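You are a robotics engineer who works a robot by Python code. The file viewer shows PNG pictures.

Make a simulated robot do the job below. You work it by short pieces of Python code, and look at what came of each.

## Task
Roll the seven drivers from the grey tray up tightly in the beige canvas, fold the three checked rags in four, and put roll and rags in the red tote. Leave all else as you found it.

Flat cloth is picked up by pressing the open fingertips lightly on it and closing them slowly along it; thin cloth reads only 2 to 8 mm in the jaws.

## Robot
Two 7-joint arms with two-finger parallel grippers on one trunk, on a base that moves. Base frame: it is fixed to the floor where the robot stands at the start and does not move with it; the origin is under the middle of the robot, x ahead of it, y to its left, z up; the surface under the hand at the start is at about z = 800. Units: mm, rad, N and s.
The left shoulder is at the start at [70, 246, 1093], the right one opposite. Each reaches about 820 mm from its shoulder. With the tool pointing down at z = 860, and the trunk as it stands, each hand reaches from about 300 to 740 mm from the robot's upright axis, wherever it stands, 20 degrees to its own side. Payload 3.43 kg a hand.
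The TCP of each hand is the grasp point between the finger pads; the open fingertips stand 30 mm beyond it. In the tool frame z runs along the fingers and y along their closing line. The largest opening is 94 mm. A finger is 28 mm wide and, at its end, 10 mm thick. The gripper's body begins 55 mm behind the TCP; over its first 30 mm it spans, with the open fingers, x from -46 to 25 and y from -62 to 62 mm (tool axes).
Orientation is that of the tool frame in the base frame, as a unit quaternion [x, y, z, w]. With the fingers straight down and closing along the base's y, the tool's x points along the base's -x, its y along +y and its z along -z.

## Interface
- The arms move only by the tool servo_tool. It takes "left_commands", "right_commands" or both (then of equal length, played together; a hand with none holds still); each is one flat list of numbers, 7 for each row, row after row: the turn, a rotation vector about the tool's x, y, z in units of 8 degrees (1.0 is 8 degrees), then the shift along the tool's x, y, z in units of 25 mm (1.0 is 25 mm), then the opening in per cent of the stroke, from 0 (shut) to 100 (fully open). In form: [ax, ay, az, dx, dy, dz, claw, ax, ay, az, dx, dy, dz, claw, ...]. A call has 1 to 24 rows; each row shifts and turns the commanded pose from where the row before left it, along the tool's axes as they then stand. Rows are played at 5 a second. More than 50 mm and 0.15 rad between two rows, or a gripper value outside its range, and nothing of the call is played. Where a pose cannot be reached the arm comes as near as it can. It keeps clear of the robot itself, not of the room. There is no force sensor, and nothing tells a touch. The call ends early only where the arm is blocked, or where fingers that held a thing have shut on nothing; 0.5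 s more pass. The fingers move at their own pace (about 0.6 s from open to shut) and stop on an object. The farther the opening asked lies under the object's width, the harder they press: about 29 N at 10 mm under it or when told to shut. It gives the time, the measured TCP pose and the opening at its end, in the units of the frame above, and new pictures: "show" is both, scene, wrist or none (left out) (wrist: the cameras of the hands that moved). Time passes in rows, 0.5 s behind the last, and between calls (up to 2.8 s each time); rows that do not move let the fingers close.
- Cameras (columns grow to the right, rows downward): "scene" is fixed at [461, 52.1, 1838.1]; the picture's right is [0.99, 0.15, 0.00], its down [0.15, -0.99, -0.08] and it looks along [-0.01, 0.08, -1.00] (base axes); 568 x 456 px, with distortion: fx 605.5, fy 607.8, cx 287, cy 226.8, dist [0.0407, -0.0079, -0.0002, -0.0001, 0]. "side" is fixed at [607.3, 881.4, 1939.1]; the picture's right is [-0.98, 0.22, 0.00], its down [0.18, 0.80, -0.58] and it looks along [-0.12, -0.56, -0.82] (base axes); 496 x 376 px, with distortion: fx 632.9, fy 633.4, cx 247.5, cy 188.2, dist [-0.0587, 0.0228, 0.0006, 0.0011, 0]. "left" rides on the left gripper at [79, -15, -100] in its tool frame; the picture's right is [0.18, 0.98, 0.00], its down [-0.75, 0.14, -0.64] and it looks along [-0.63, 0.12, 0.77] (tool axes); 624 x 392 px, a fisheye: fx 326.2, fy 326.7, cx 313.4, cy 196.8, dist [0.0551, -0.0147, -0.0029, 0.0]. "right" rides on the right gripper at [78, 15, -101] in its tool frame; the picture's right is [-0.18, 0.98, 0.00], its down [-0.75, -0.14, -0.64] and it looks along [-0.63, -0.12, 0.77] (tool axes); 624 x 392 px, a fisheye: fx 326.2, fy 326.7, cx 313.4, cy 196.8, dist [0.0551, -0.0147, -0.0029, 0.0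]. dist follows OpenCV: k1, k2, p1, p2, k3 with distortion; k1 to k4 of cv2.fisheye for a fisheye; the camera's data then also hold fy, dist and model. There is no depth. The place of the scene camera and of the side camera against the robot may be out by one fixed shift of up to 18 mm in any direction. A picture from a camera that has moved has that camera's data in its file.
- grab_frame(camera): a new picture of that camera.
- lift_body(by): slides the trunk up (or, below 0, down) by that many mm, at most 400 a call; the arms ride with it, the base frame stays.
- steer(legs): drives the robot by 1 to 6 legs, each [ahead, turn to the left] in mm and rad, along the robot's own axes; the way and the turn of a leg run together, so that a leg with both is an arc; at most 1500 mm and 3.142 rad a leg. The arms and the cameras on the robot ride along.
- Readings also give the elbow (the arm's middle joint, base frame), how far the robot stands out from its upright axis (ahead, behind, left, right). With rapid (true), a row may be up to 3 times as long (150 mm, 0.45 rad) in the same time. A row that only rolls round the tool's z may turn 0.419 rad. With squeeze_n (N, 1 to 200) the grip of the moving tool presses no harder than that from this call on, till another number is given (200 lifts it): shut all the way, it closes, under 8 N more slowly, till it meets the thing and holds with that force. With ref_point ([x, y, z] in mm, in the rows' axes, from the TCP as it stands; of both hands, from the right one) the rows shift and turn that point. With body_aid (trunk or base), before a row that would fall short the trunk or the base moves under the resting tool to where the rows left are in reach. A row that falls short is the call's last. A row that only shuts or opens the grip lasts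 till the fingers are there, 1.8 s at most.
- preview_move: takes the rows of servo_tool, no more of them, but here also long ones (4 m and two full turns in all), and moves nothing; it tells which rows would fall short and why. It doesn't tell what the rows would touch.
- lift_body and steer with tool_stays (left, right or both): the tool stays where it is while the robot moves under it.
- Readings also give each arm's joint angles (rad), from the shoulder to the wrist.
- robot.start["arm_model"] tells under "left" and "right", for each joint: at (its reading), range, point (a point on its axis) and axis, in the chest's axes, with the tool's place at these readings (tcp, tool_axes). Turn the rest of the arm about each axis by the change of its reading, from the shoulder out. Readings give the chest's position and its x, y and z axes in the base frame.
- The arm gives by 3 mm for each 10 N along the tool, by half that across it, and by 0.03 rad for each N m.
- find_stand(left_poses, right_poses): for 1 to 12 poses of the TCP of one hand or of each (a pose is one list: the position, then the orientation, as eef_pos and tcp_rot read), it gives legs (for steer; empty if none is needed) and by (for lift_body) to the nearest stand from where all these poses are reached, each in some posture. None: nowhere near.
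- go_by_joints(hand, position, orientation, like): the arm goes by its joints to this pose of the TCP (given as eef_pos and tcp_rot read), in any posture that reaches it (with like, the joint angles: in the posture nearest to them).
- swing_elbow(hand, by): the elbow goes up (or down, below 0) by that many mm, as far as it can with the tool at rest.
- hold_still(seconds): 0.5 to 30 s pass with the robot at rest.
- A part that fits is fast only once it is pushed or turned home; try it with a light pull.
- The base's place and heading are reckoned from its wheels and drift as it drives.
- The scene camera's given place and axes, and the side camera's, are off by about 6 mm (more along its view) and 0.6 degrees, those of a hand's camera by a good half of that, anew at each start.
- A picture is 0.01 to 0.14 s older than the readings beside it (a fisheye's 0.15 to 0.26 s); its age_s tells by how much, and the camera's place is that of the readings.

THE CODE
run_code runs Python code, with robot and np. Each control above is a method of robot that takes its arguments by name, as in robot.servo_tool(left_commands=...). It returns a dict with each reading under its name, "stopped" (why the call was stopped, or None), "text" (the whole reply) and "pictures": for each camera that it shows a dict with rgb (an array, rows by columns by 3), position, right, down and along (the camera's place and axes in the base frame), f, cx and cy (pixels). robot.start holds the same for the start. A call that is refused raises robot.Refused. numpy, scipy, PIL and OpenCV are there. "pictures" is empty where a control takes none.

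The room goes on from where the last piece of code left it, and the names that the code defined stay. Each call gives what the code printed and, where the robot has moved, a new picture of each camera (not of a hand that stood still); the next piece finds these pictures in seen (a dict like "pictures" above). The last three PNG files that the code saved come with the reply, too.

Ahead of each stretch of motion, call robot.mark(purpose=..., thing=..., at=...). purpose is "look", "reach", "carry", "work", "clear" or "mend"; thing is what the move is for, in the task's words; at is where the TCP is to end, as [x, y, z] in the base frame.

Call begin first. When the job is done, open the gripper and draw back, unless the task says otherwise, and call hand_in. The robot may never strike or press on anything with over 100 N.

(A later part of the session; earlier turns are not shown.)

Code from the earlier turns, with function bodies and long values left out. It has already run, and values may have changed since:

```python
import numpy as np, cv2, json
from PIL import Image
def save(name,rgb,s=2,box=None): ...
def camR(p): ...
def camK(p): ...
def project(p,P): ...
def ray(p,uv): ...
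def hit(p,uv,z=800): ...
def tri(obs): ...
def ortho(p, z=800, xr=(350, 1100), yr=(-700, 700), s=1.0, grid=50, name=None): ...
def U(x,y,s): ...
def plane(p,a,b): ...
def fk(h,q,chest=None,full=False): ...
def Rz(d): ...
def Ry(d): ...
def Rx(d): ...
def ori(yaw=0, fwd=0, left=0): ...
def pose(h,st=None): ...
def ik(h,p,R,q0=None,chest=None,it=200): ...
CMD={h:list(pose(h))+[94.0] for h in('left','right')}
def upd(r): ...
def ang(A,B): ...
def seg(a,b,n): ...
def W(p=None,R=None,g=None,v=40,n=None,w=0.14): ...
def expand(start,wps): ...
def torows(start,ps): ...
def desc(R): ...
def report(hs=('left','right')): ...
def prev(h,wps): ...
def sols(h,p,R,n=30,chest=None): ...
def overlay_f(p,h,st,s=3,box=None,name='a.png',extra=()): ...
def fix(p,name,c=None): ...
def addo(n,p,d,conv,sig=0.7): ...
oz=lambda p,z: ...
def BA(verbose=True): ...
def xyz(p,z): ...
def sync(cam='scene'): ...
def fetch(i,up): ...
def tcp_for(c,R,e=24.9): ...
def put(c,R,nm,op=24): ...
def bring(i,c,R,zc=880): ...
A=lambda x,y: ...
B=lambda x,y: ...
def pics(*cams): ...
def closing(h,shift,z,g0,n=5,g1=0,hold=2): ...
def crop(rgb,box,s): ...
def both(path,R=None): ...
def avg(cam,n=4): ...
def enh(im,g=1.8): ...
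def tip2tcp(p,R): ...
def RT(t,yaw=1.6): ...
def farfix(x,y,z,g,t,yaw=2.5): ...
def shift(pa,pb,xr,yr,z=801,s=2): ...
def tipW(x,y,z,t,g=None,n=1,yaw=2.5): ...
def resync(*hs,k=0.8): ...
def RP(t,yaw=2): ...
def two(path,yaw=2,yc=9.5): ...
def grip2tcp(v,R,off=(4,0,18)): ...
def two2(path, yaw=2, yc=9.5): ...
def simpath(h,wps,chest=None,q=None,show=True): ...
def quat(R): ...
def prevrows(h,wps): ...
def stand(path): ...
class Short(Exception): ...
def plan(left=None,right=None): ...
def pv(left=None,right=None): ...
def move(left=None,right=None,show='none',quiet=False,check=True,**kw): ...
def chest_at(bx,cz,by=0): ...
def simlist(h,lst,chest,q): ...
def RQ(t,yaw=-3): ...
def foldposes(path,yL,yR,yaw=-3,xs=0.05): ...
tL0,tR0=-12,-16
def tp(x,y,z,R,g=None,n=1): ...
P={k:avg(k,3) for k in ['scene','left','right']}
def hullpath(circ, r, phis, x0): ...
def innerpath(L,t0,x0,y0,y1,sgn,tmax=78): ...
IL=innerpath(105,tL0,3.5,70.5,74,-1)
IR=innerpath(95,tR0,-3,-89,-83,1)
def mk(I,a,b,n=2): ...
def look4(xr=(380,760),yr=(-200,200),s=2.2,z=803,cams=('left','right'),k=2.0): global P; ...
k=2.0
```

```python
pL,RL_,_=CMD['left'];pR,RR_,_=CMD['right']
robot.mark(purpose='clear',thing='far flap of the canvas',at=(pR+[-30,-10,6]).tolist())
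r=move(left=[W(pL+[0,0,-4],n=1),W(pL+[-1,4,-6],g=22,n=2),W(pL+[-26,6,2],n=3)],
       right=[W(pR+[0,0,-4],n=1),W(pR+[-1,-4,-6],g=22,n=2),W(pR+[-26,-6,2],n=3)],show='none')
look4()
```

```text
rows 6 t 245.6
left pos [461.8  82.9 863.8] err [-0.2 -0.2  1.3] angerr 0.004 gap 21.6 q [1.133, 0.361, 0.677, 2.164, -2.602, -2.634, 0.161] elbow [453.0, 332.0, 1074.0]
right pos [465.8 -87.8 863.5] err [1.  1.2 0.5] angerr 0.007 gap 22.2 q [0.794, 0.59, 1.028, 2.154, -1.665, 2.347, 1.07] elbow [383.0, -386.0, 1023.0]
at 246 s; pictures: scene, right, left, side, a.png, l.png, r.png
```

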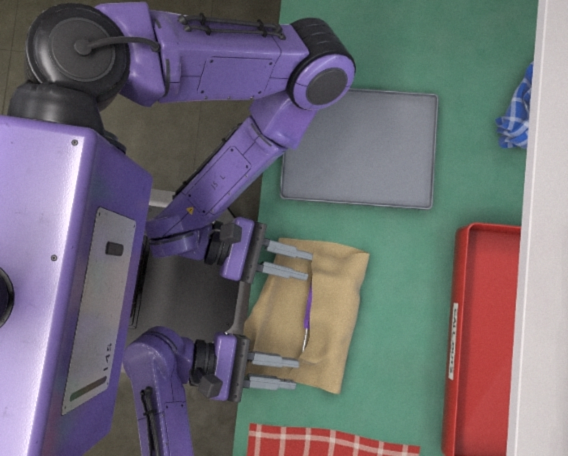

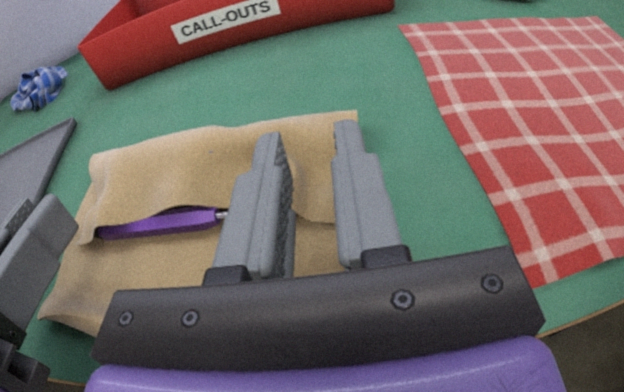

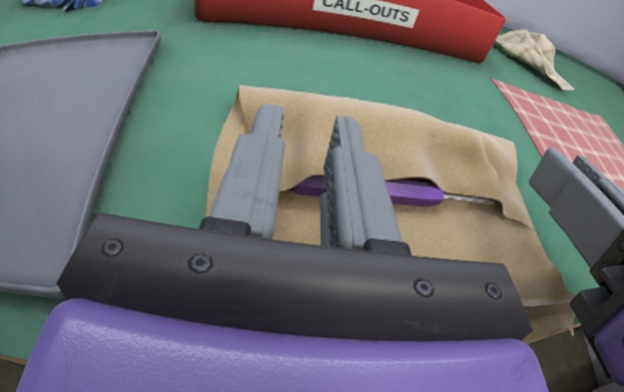

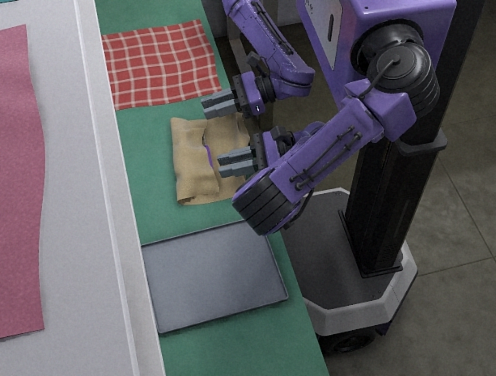

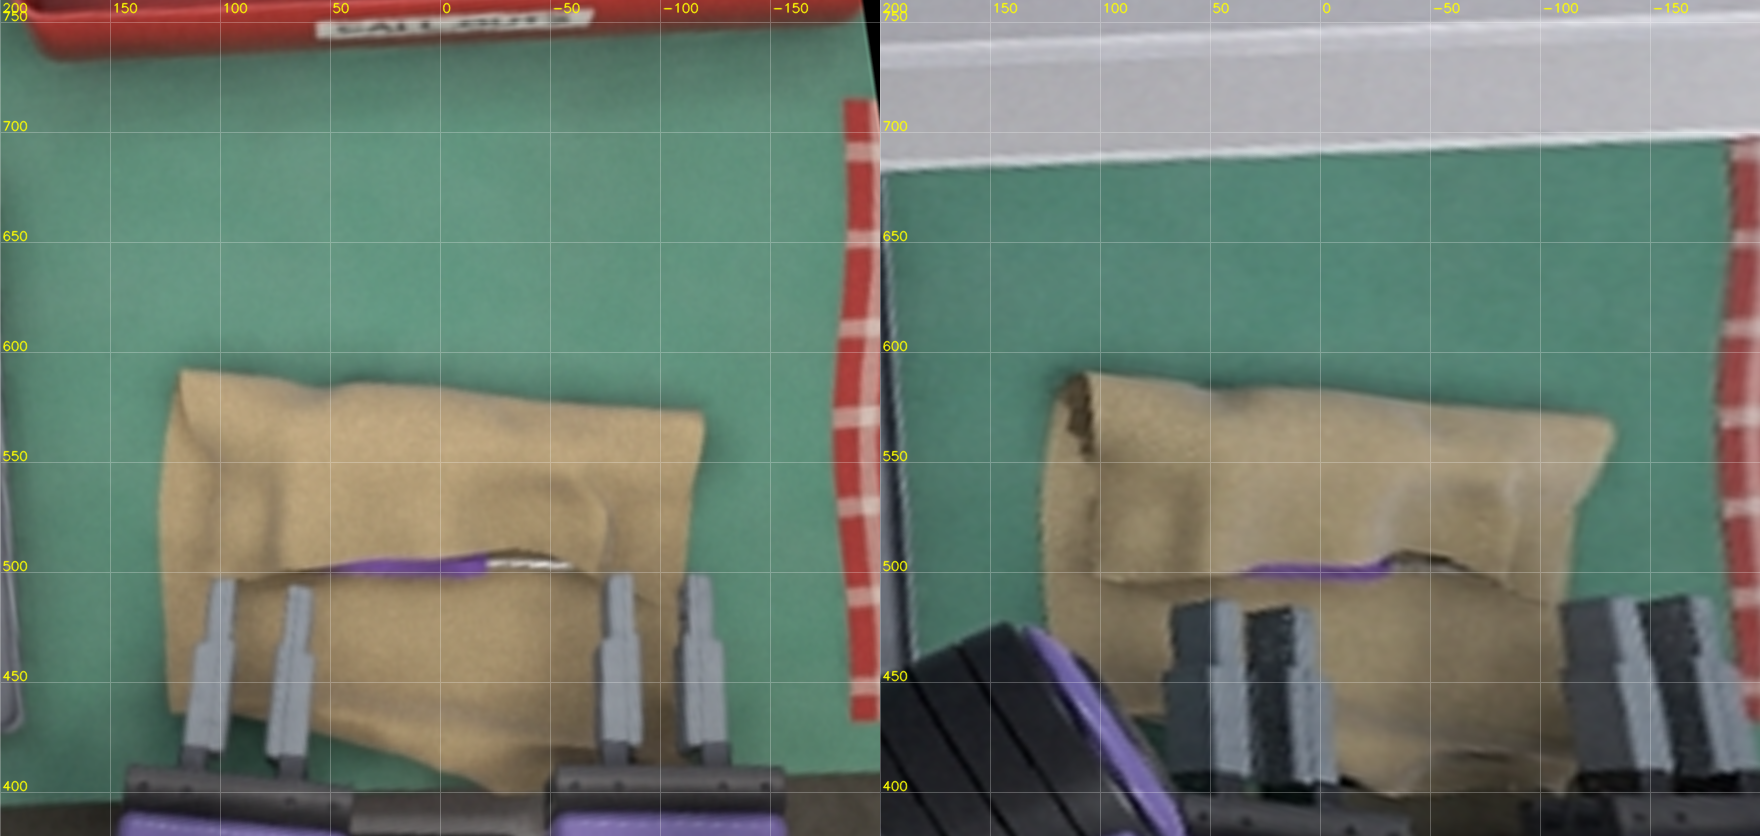

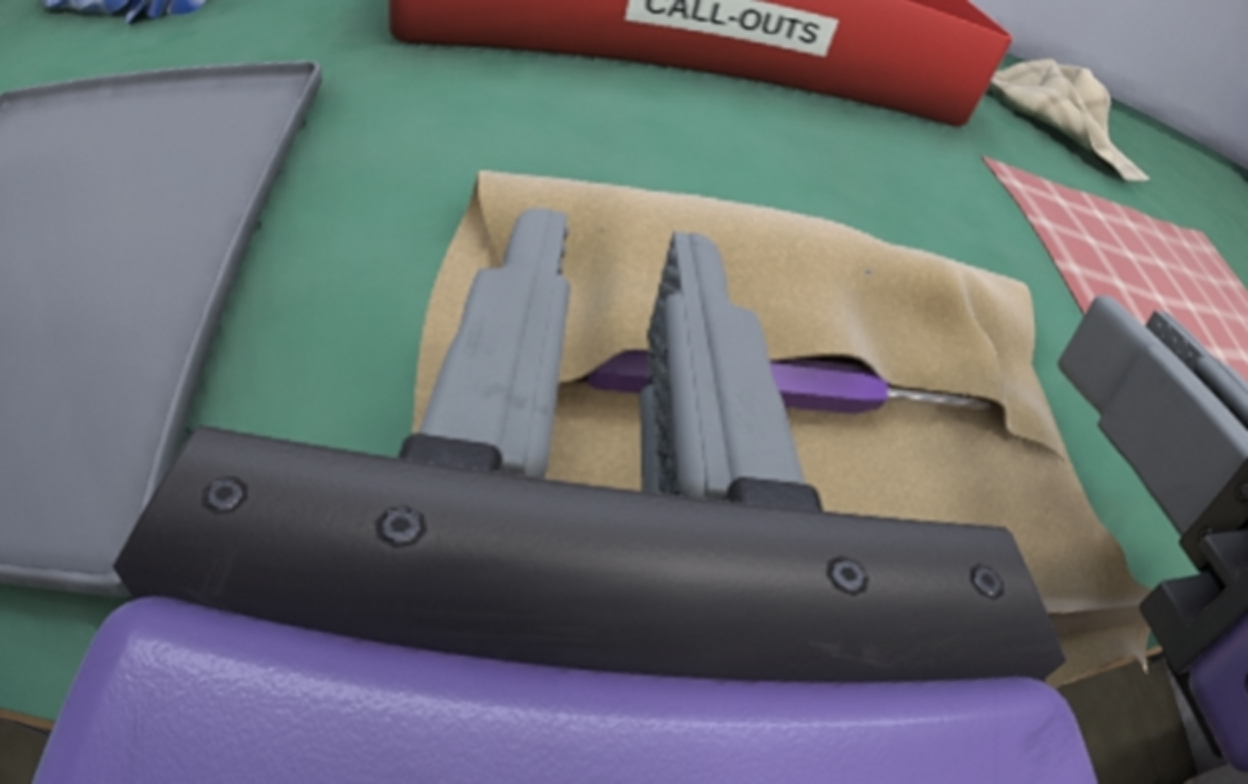

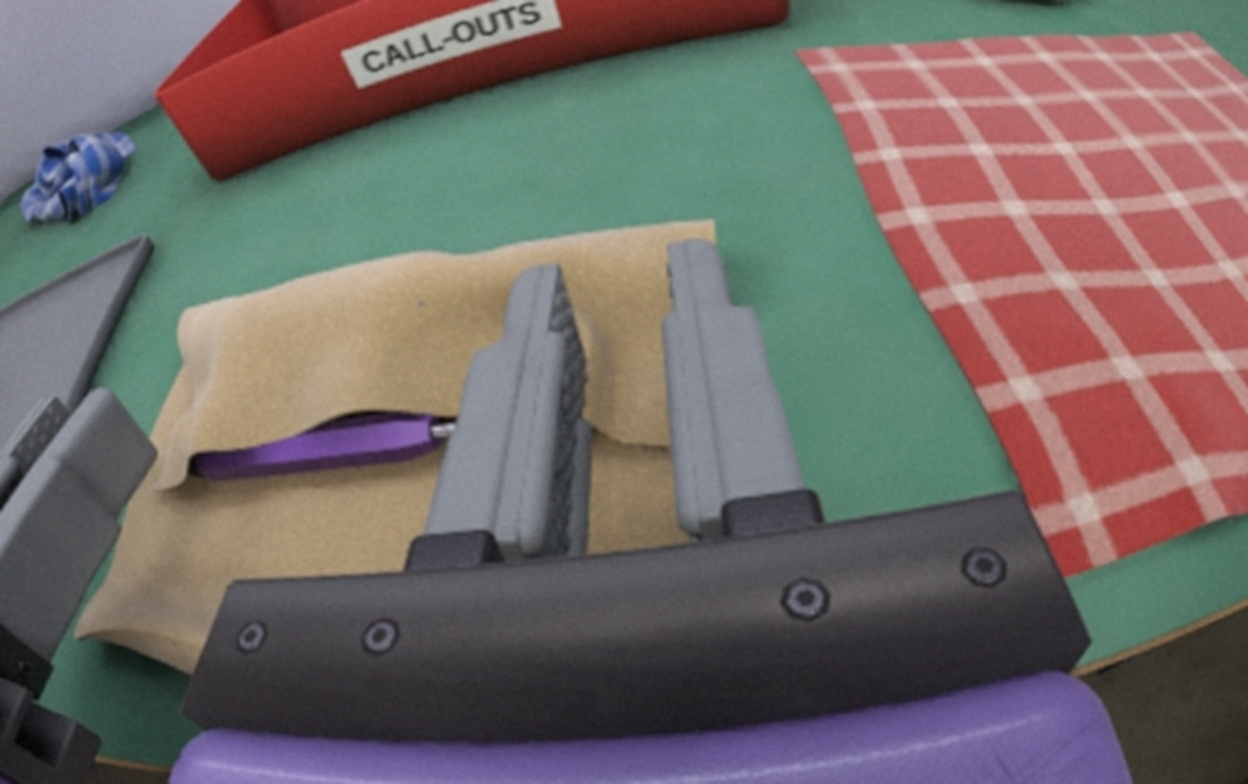

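```python
Rs=RT(0,-3)
sq=np.array([541,22,880.])
robot.mark(purpose='reach',thing='drivers under the canvas flap, to press them together',at=[541,22,835])
wl=[W([480,75,895],Rz(-3)@ori(-160,52),45,n=5),W([515,45,900],Rz(-3)@ori(-125,22),75,n=6),W(sq,Rs,94,n=6)]
wr=[W([462,-100,895],Rz(-3)@ori(-160,52),30,n=5),W([448,-125,905],Rz(-3)@ori(-125,22),40,n=6),W([430,-130,890],RT(0,-3),44,n=6)]
print(pv(wl,wr))
r=move(left=wl,right=wr,show='none')
look4()
```

```text
right hand would fall short: row 8, 9, 10, 11, 13 (row 8: joint 4 at its end (1 is at the shoulder); short by 6.0 mm and 0.14 rad; another posture of the arm reaches the last pose; with body_aid the robot looks for a place from which the rows are in reach)
Traceback (most recent call last):
  File "code106", line 7, in <module>
    r=move(left=wl,right=wr,show='none')
  File "code65", line 18, in move
    if 'every row is in reach' not in t: raise Short('not moved; rows %d; '%n+t)
                                         ^^^^^^^^^^^^^^^^^^^^^^^^^^^^^^^^^^^^^^^
Short: not moved; rows 17; right hand would fall short: row 8, 9, 10, 11, 13 (row 8: joint 4 at its end (1 is at the shoulder); short by 6.0 mm and 0.14 rad; another posture of the arm reaches the last pose; with body_aid the robot looks for a place from which the rows are in reach)
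at 246 s; pictures: scene, side
```

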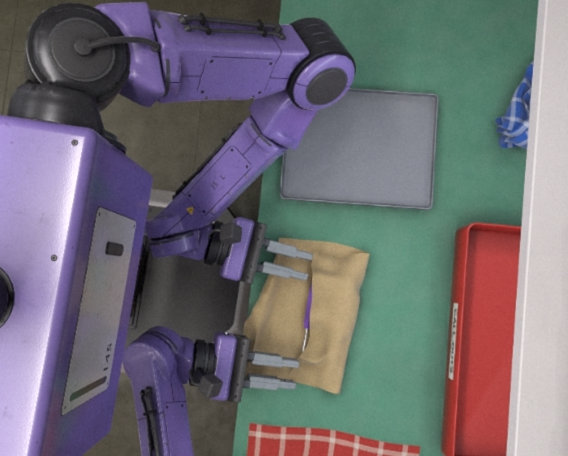

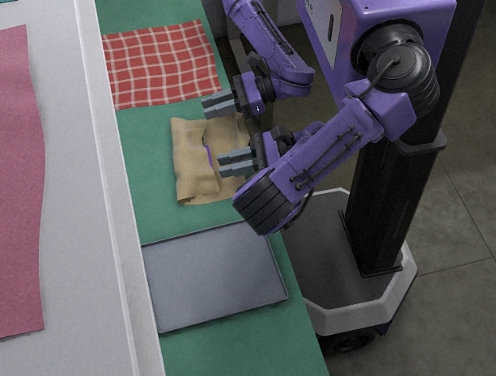

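```python
wr=[W([490,-110,888],Rz(-3)@ori(-160,52),30,n=5),W([492,-135,888],Rz(-3)@ori(-125,20),40,n=6),W([440,-135,882],RT(-5,-3),44,n=6)]
t=pv(wl,wr);print(t)
if 'every row' in t:
    r=move(left=wl,right=wr,show='none');look4()
```

```text
every row is in reach
rows 17 t 249.6
left pos [540.5  22.2 880.7] err [-0.5  0.2  0.7] angerr 0.003 gap 93.8 q [1.318, 0.445, 1.417, 1.859, -1.365, -1.665, 0.339] elbow [476.0, 345.0, 1139.0]
right pos [ 440.7 -134.   882.2] err [0.7 1.  0.2] angerr 0.007 gap 44.3 q [1.332, 0.904, 1.297, 2.332, 0.742, 1.613, -0.517] elbow [406.0, -456.0, 1157.0]
at 250 s; pictures: scene, right, left, side, a.png, l.png, r.png
```

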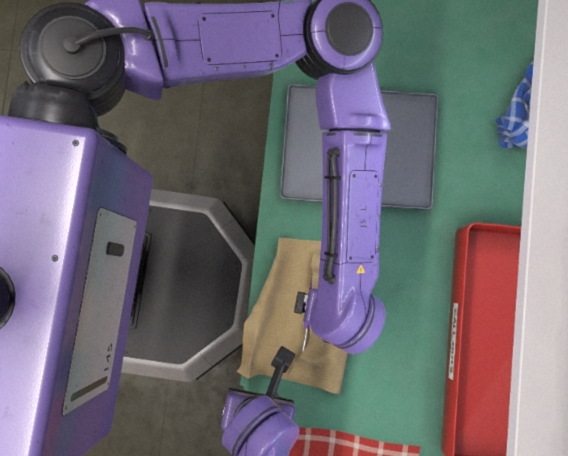

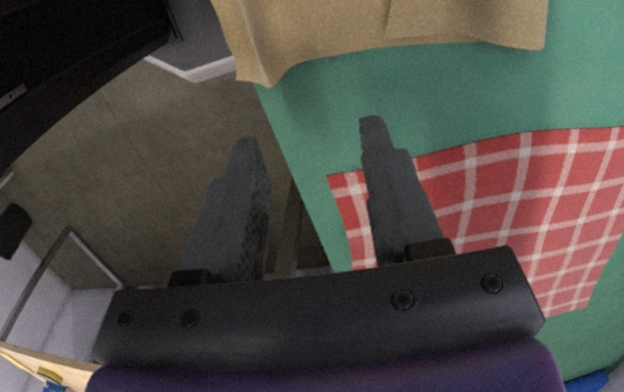

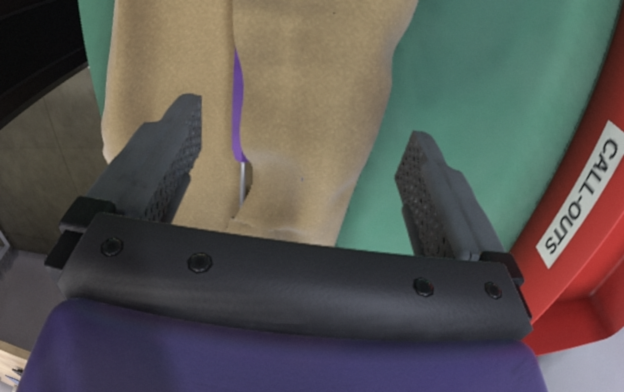

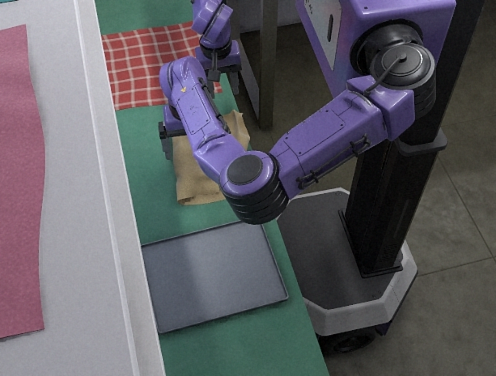

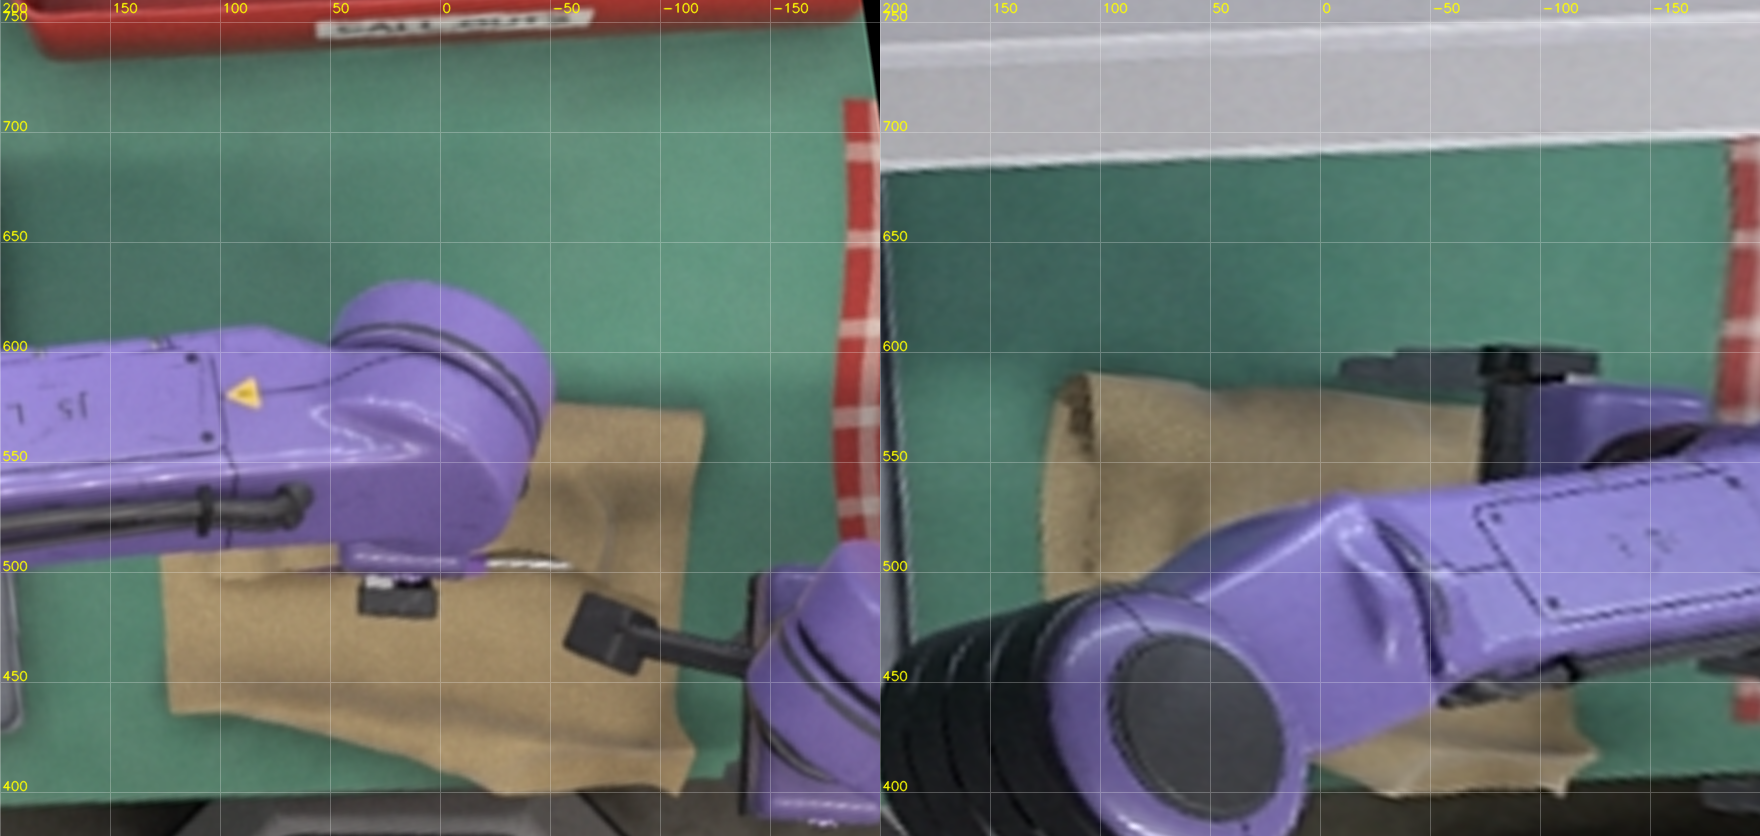

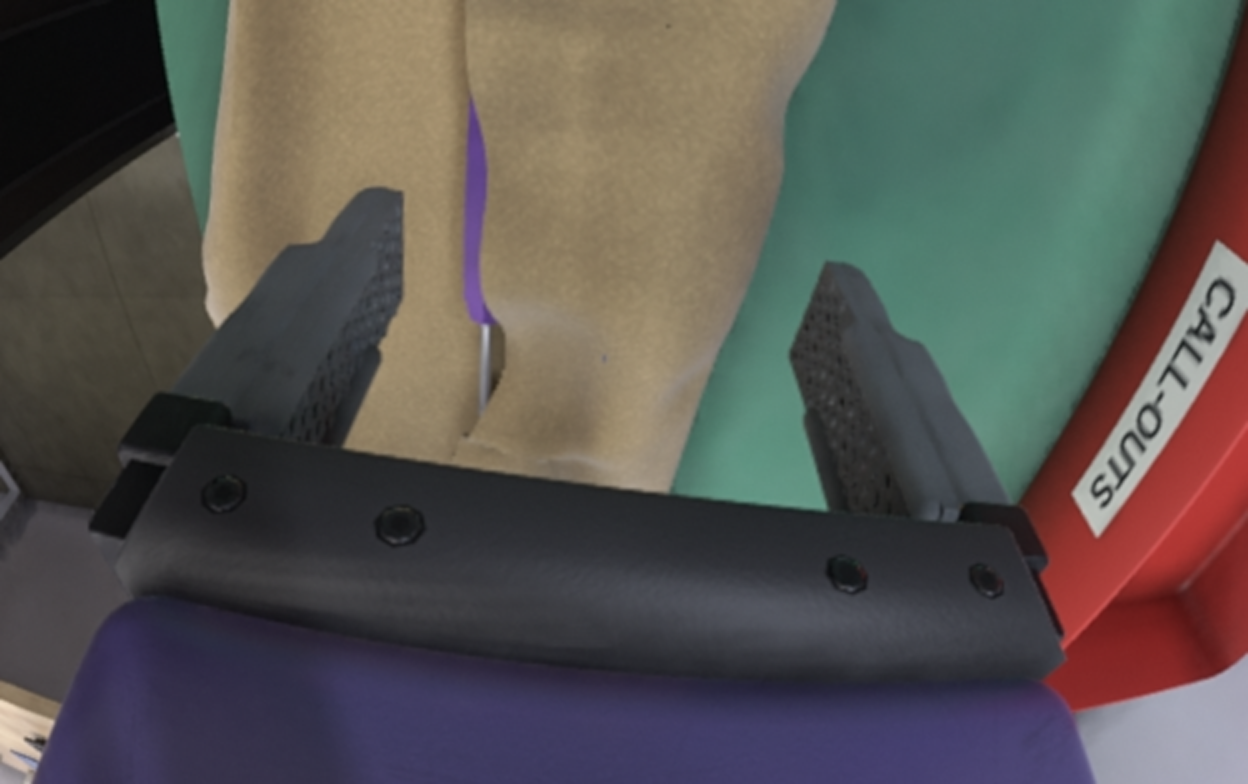

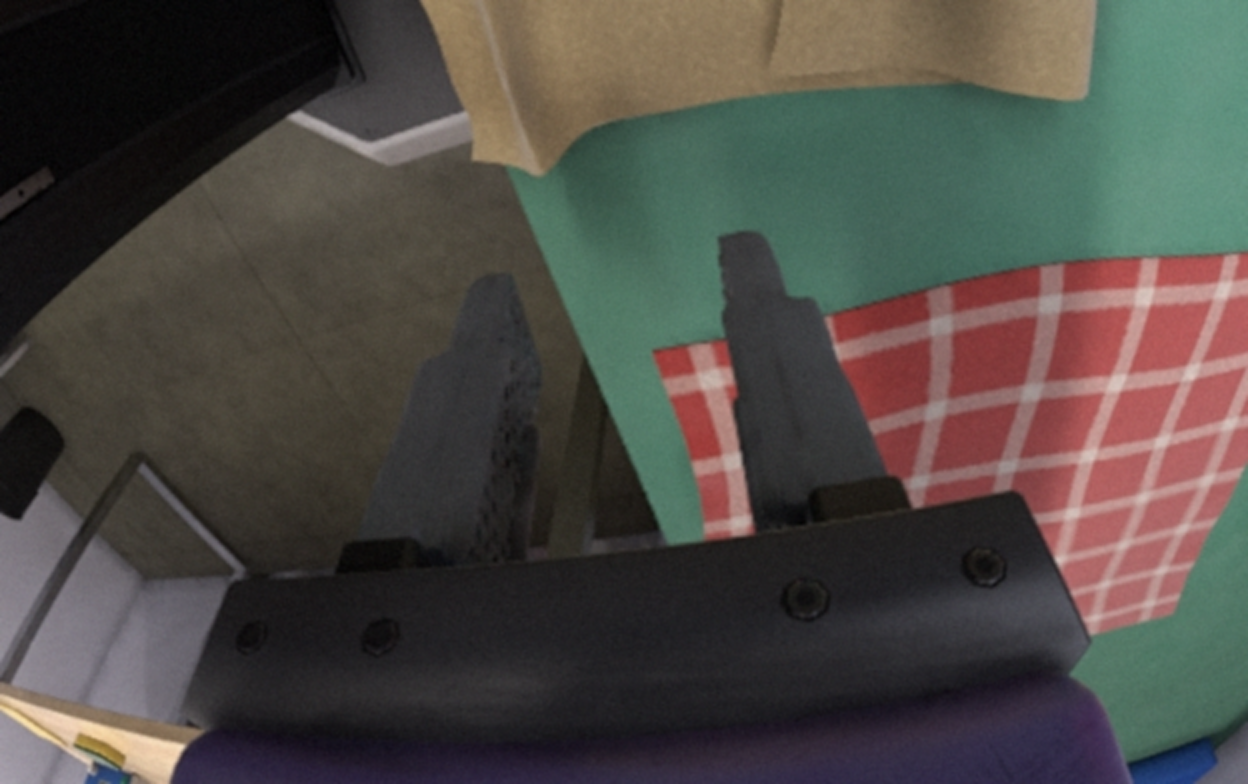

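```python
robot.mark(purpose='work',thing='drivers under the canvas flap, pressed together',at=[546,22,834.3])
r=move(left=[W([541.5,22,852],n=2),W([541.5,22,834.3],n=3),W([541,22,834.3],g=82,n=2),W([546,22,834.3],g=64,n=5),W(n=1)],show='none')
look4(cams=('left',))
```

```text
rows 13 t 252.7
left pos [546.3  22.7 835. ] err [0.3 0.7 0.7] angerr 0.003 gap 69.6 q [1.232, 0.419, 1.389, 1.766, -1.477, -1.585, 0.267] elbow [471.0, 338.0, 1115.0]
at 253 s; pictures: scene, left, side, a.png, l.png
```

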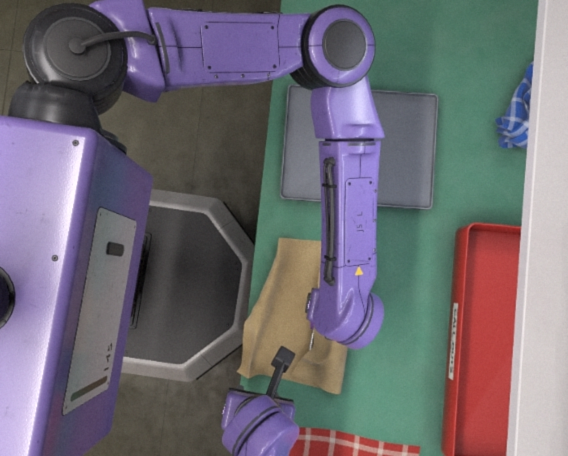

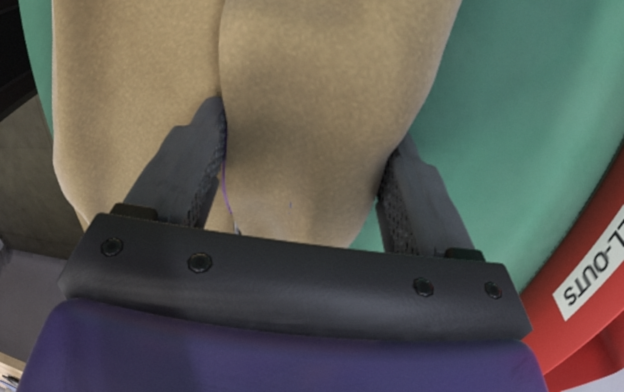

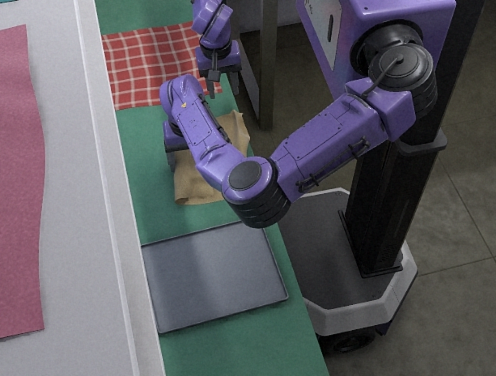

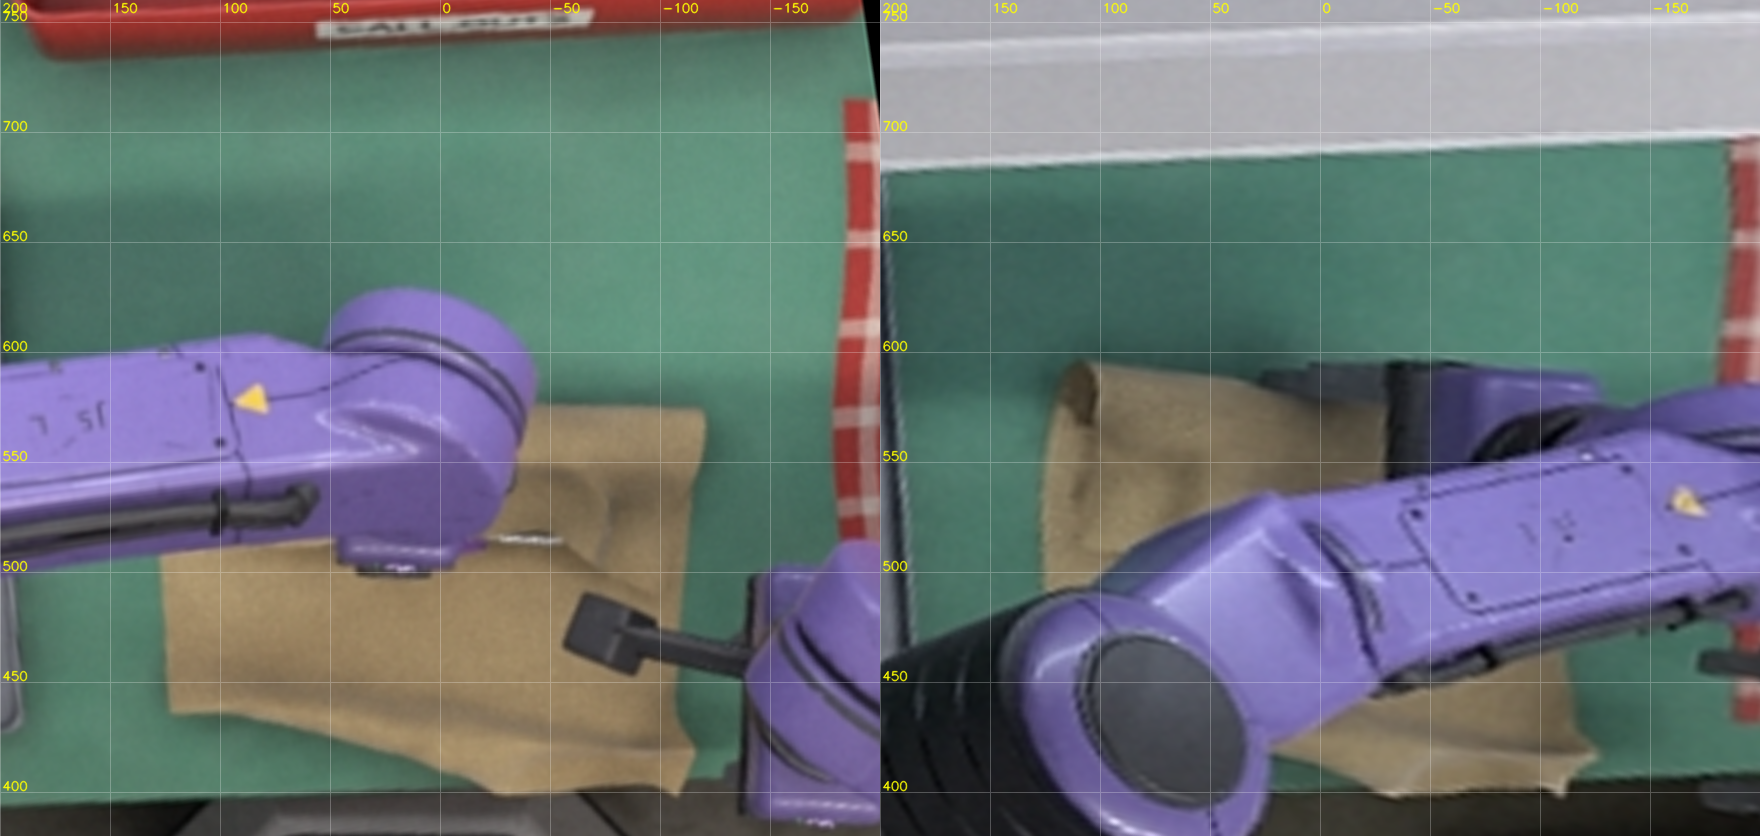

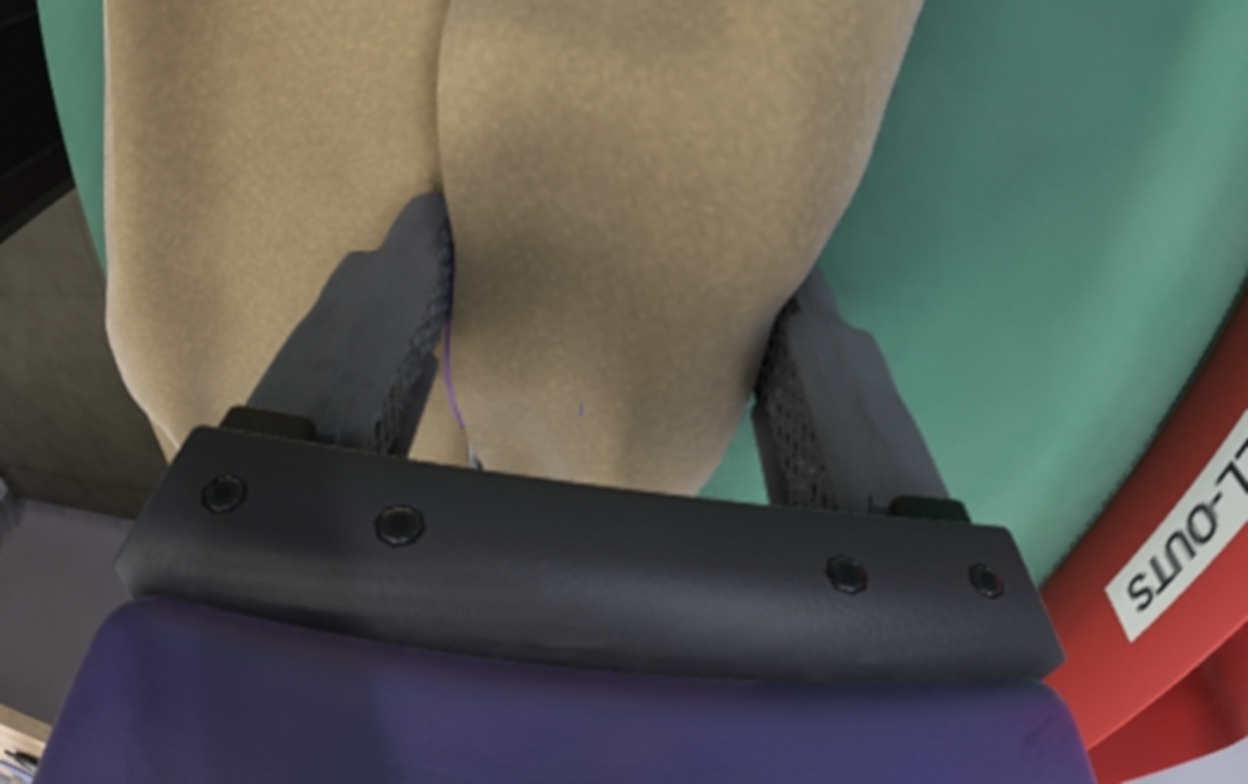

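```python
robot.mark(purpose='reach',thing='near edge of the beige canvas',at=[437,98,836])
r=move(left=[W([545,22,834.5],g=74,n=2),W([543,22,835],g=86,n=2),W([543,24,880],n=3),W([500,70,888],RT(0,-3),60,n=3),W([445,104,880],RT(-3,-3),44,n=3)],
       right=[W(n=7),W([424,-95,878],RT(-3,-3),44,n=6)],show='none')
look4()
```

```text
rows 13 t 256.3
left pos [444.3 104.5 880.8] err [-0.7  0.5  0.8] angerr 0.003 gap 43.8 q [1.297, 0.784, 1.335, 2.29, -1.456, -1.665, 0.443] elbow [427.0, 430.0, 1144.0]
right pos [424.9 -94.1 878. ] err [0.9 0.9 0. ] angerr 0.006 gap 44.3 q [1.29, 0.75, 1.307, 2.323, 0.654, 1.656, -0.379] elbow [432.0, -423.0, 1140.0]
at 256 s; pictures: scene, right, left, side, a.png, l.png, r.png
```

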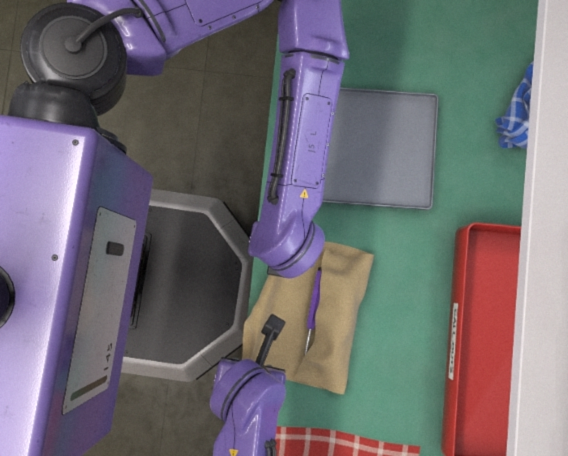

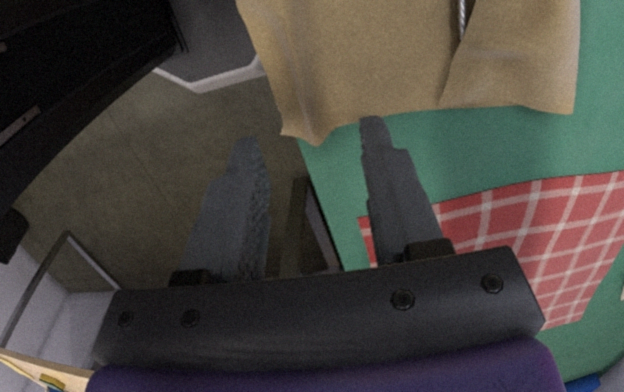

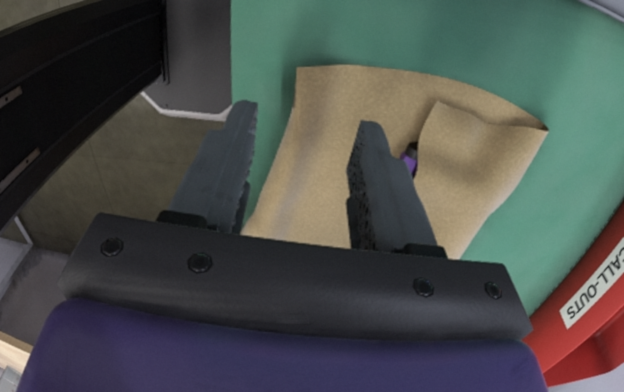

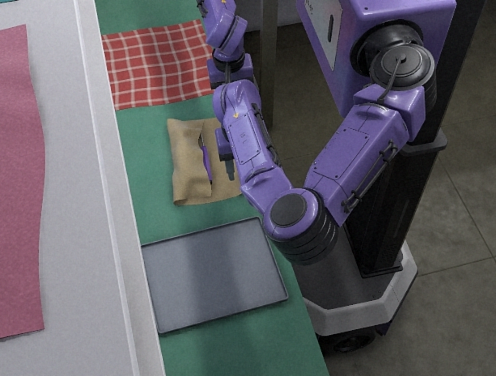

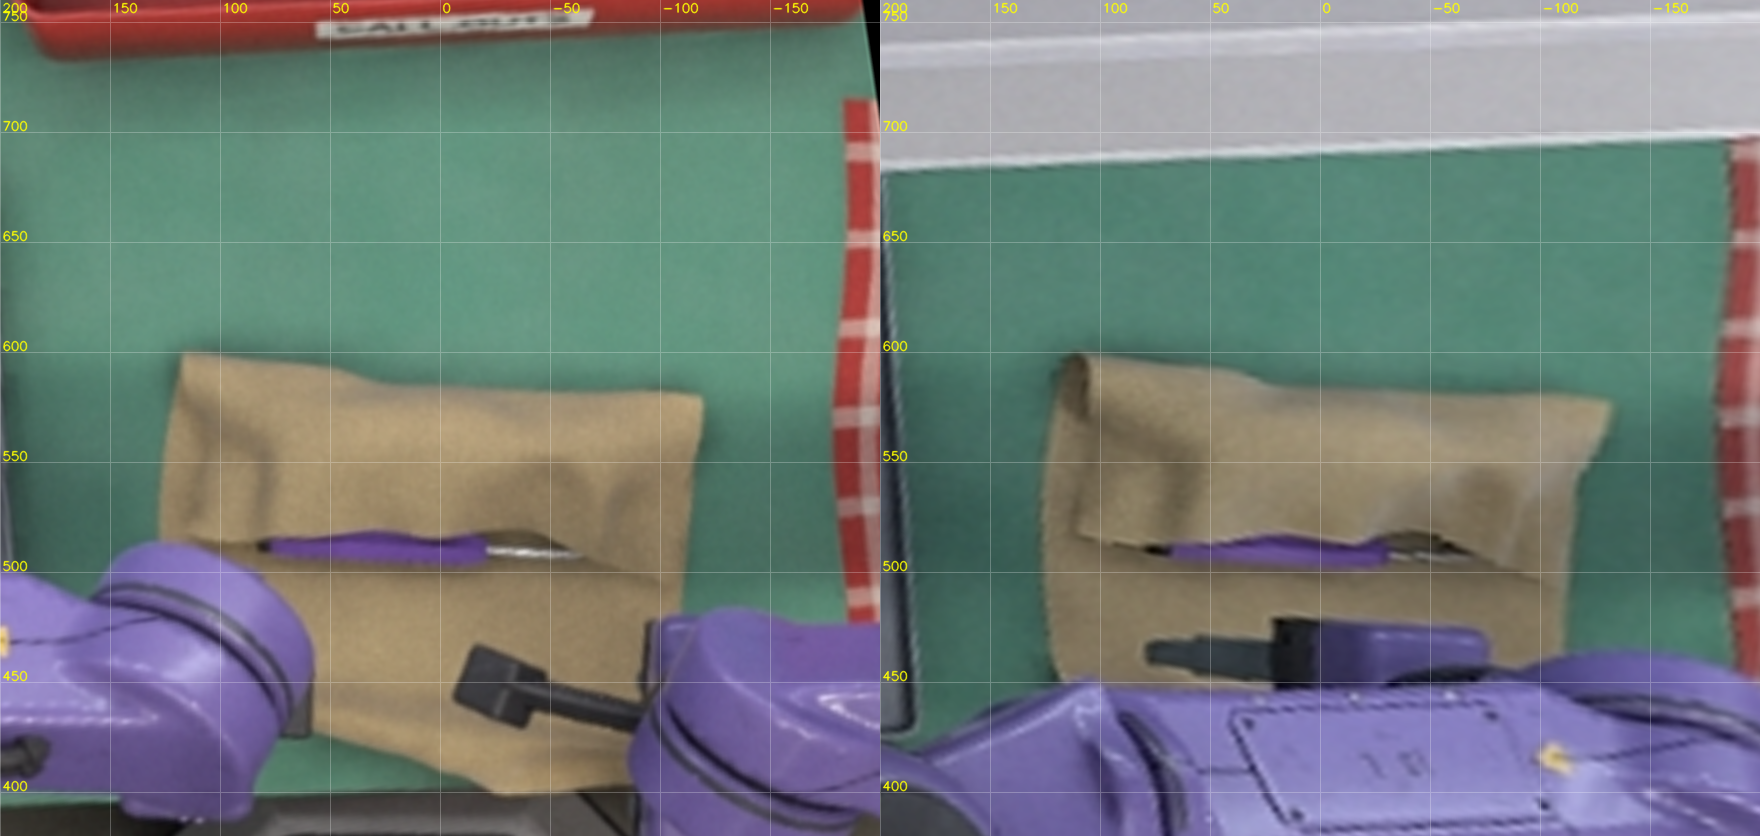

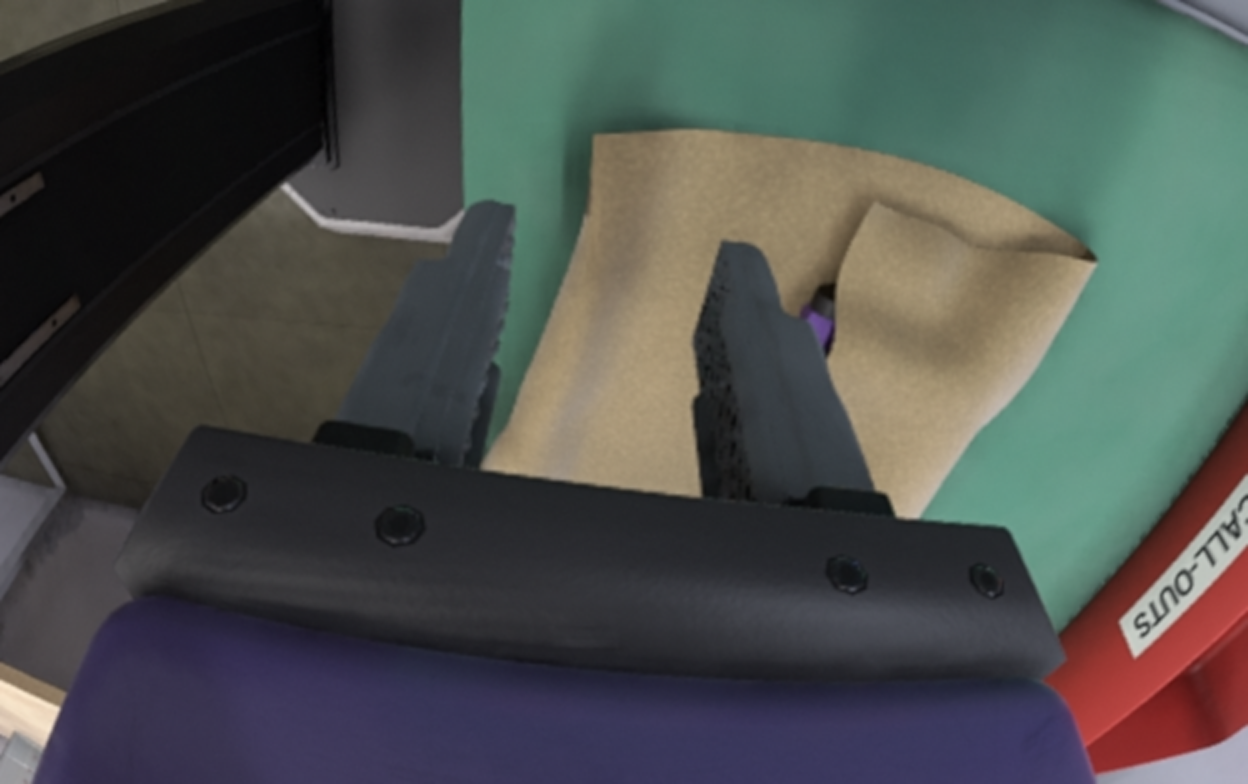

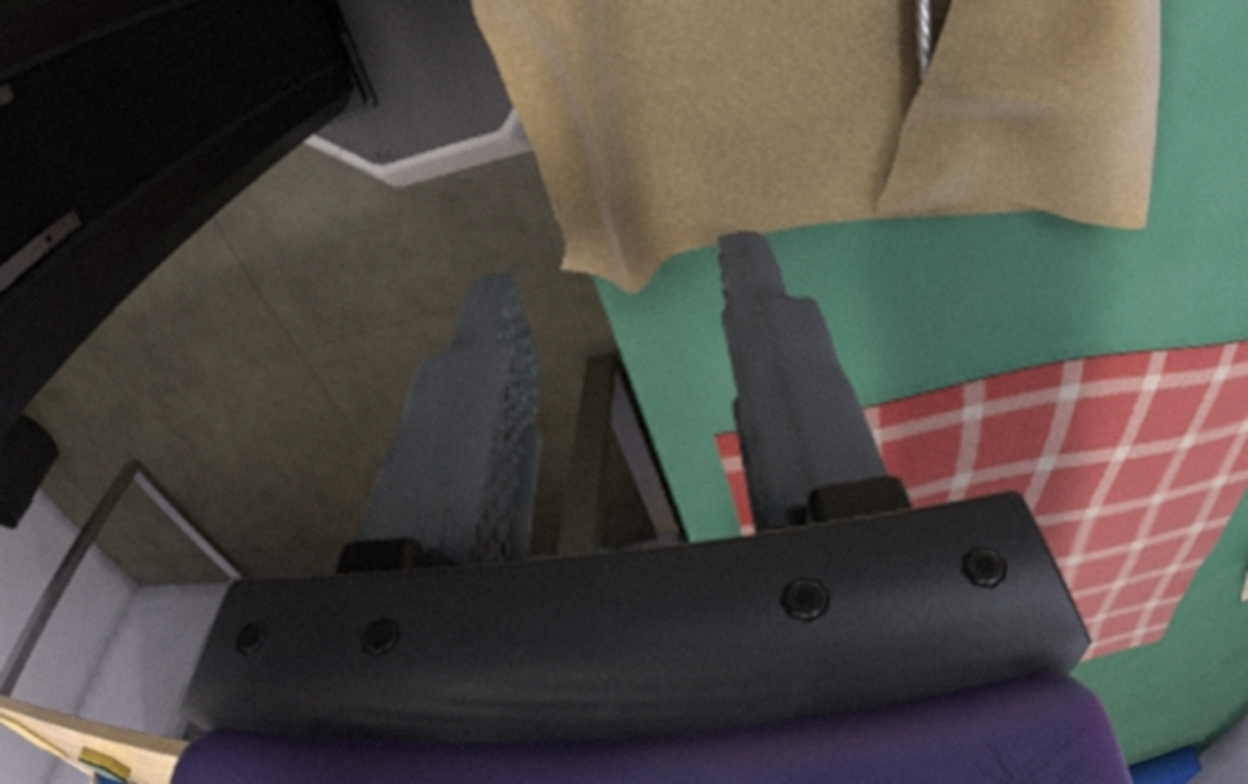

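```python
P={c:avg(c,8) for c in ('scene','side','left','right')}
a=ortho(P['scene'],810,(470,620),(-135,145),6,grid=20)
b=ortho(P['side'],810,(470,620),(-135,145),6,grid=20)
Image.fromarray(enh(a,2)).save('a.png');Image.fromarray(enh(b,2)).save('b.png')
Image.fromarray(np.hstack([enh(crop(P['left']['rgb'],(380,70,570,230),5),2),enh(crop(P['right']['rgb'],(410,0,600,160),5),2)])).save('c.png')
```

```text
at 256 s; pictures: a.png, b.png, c.png
```

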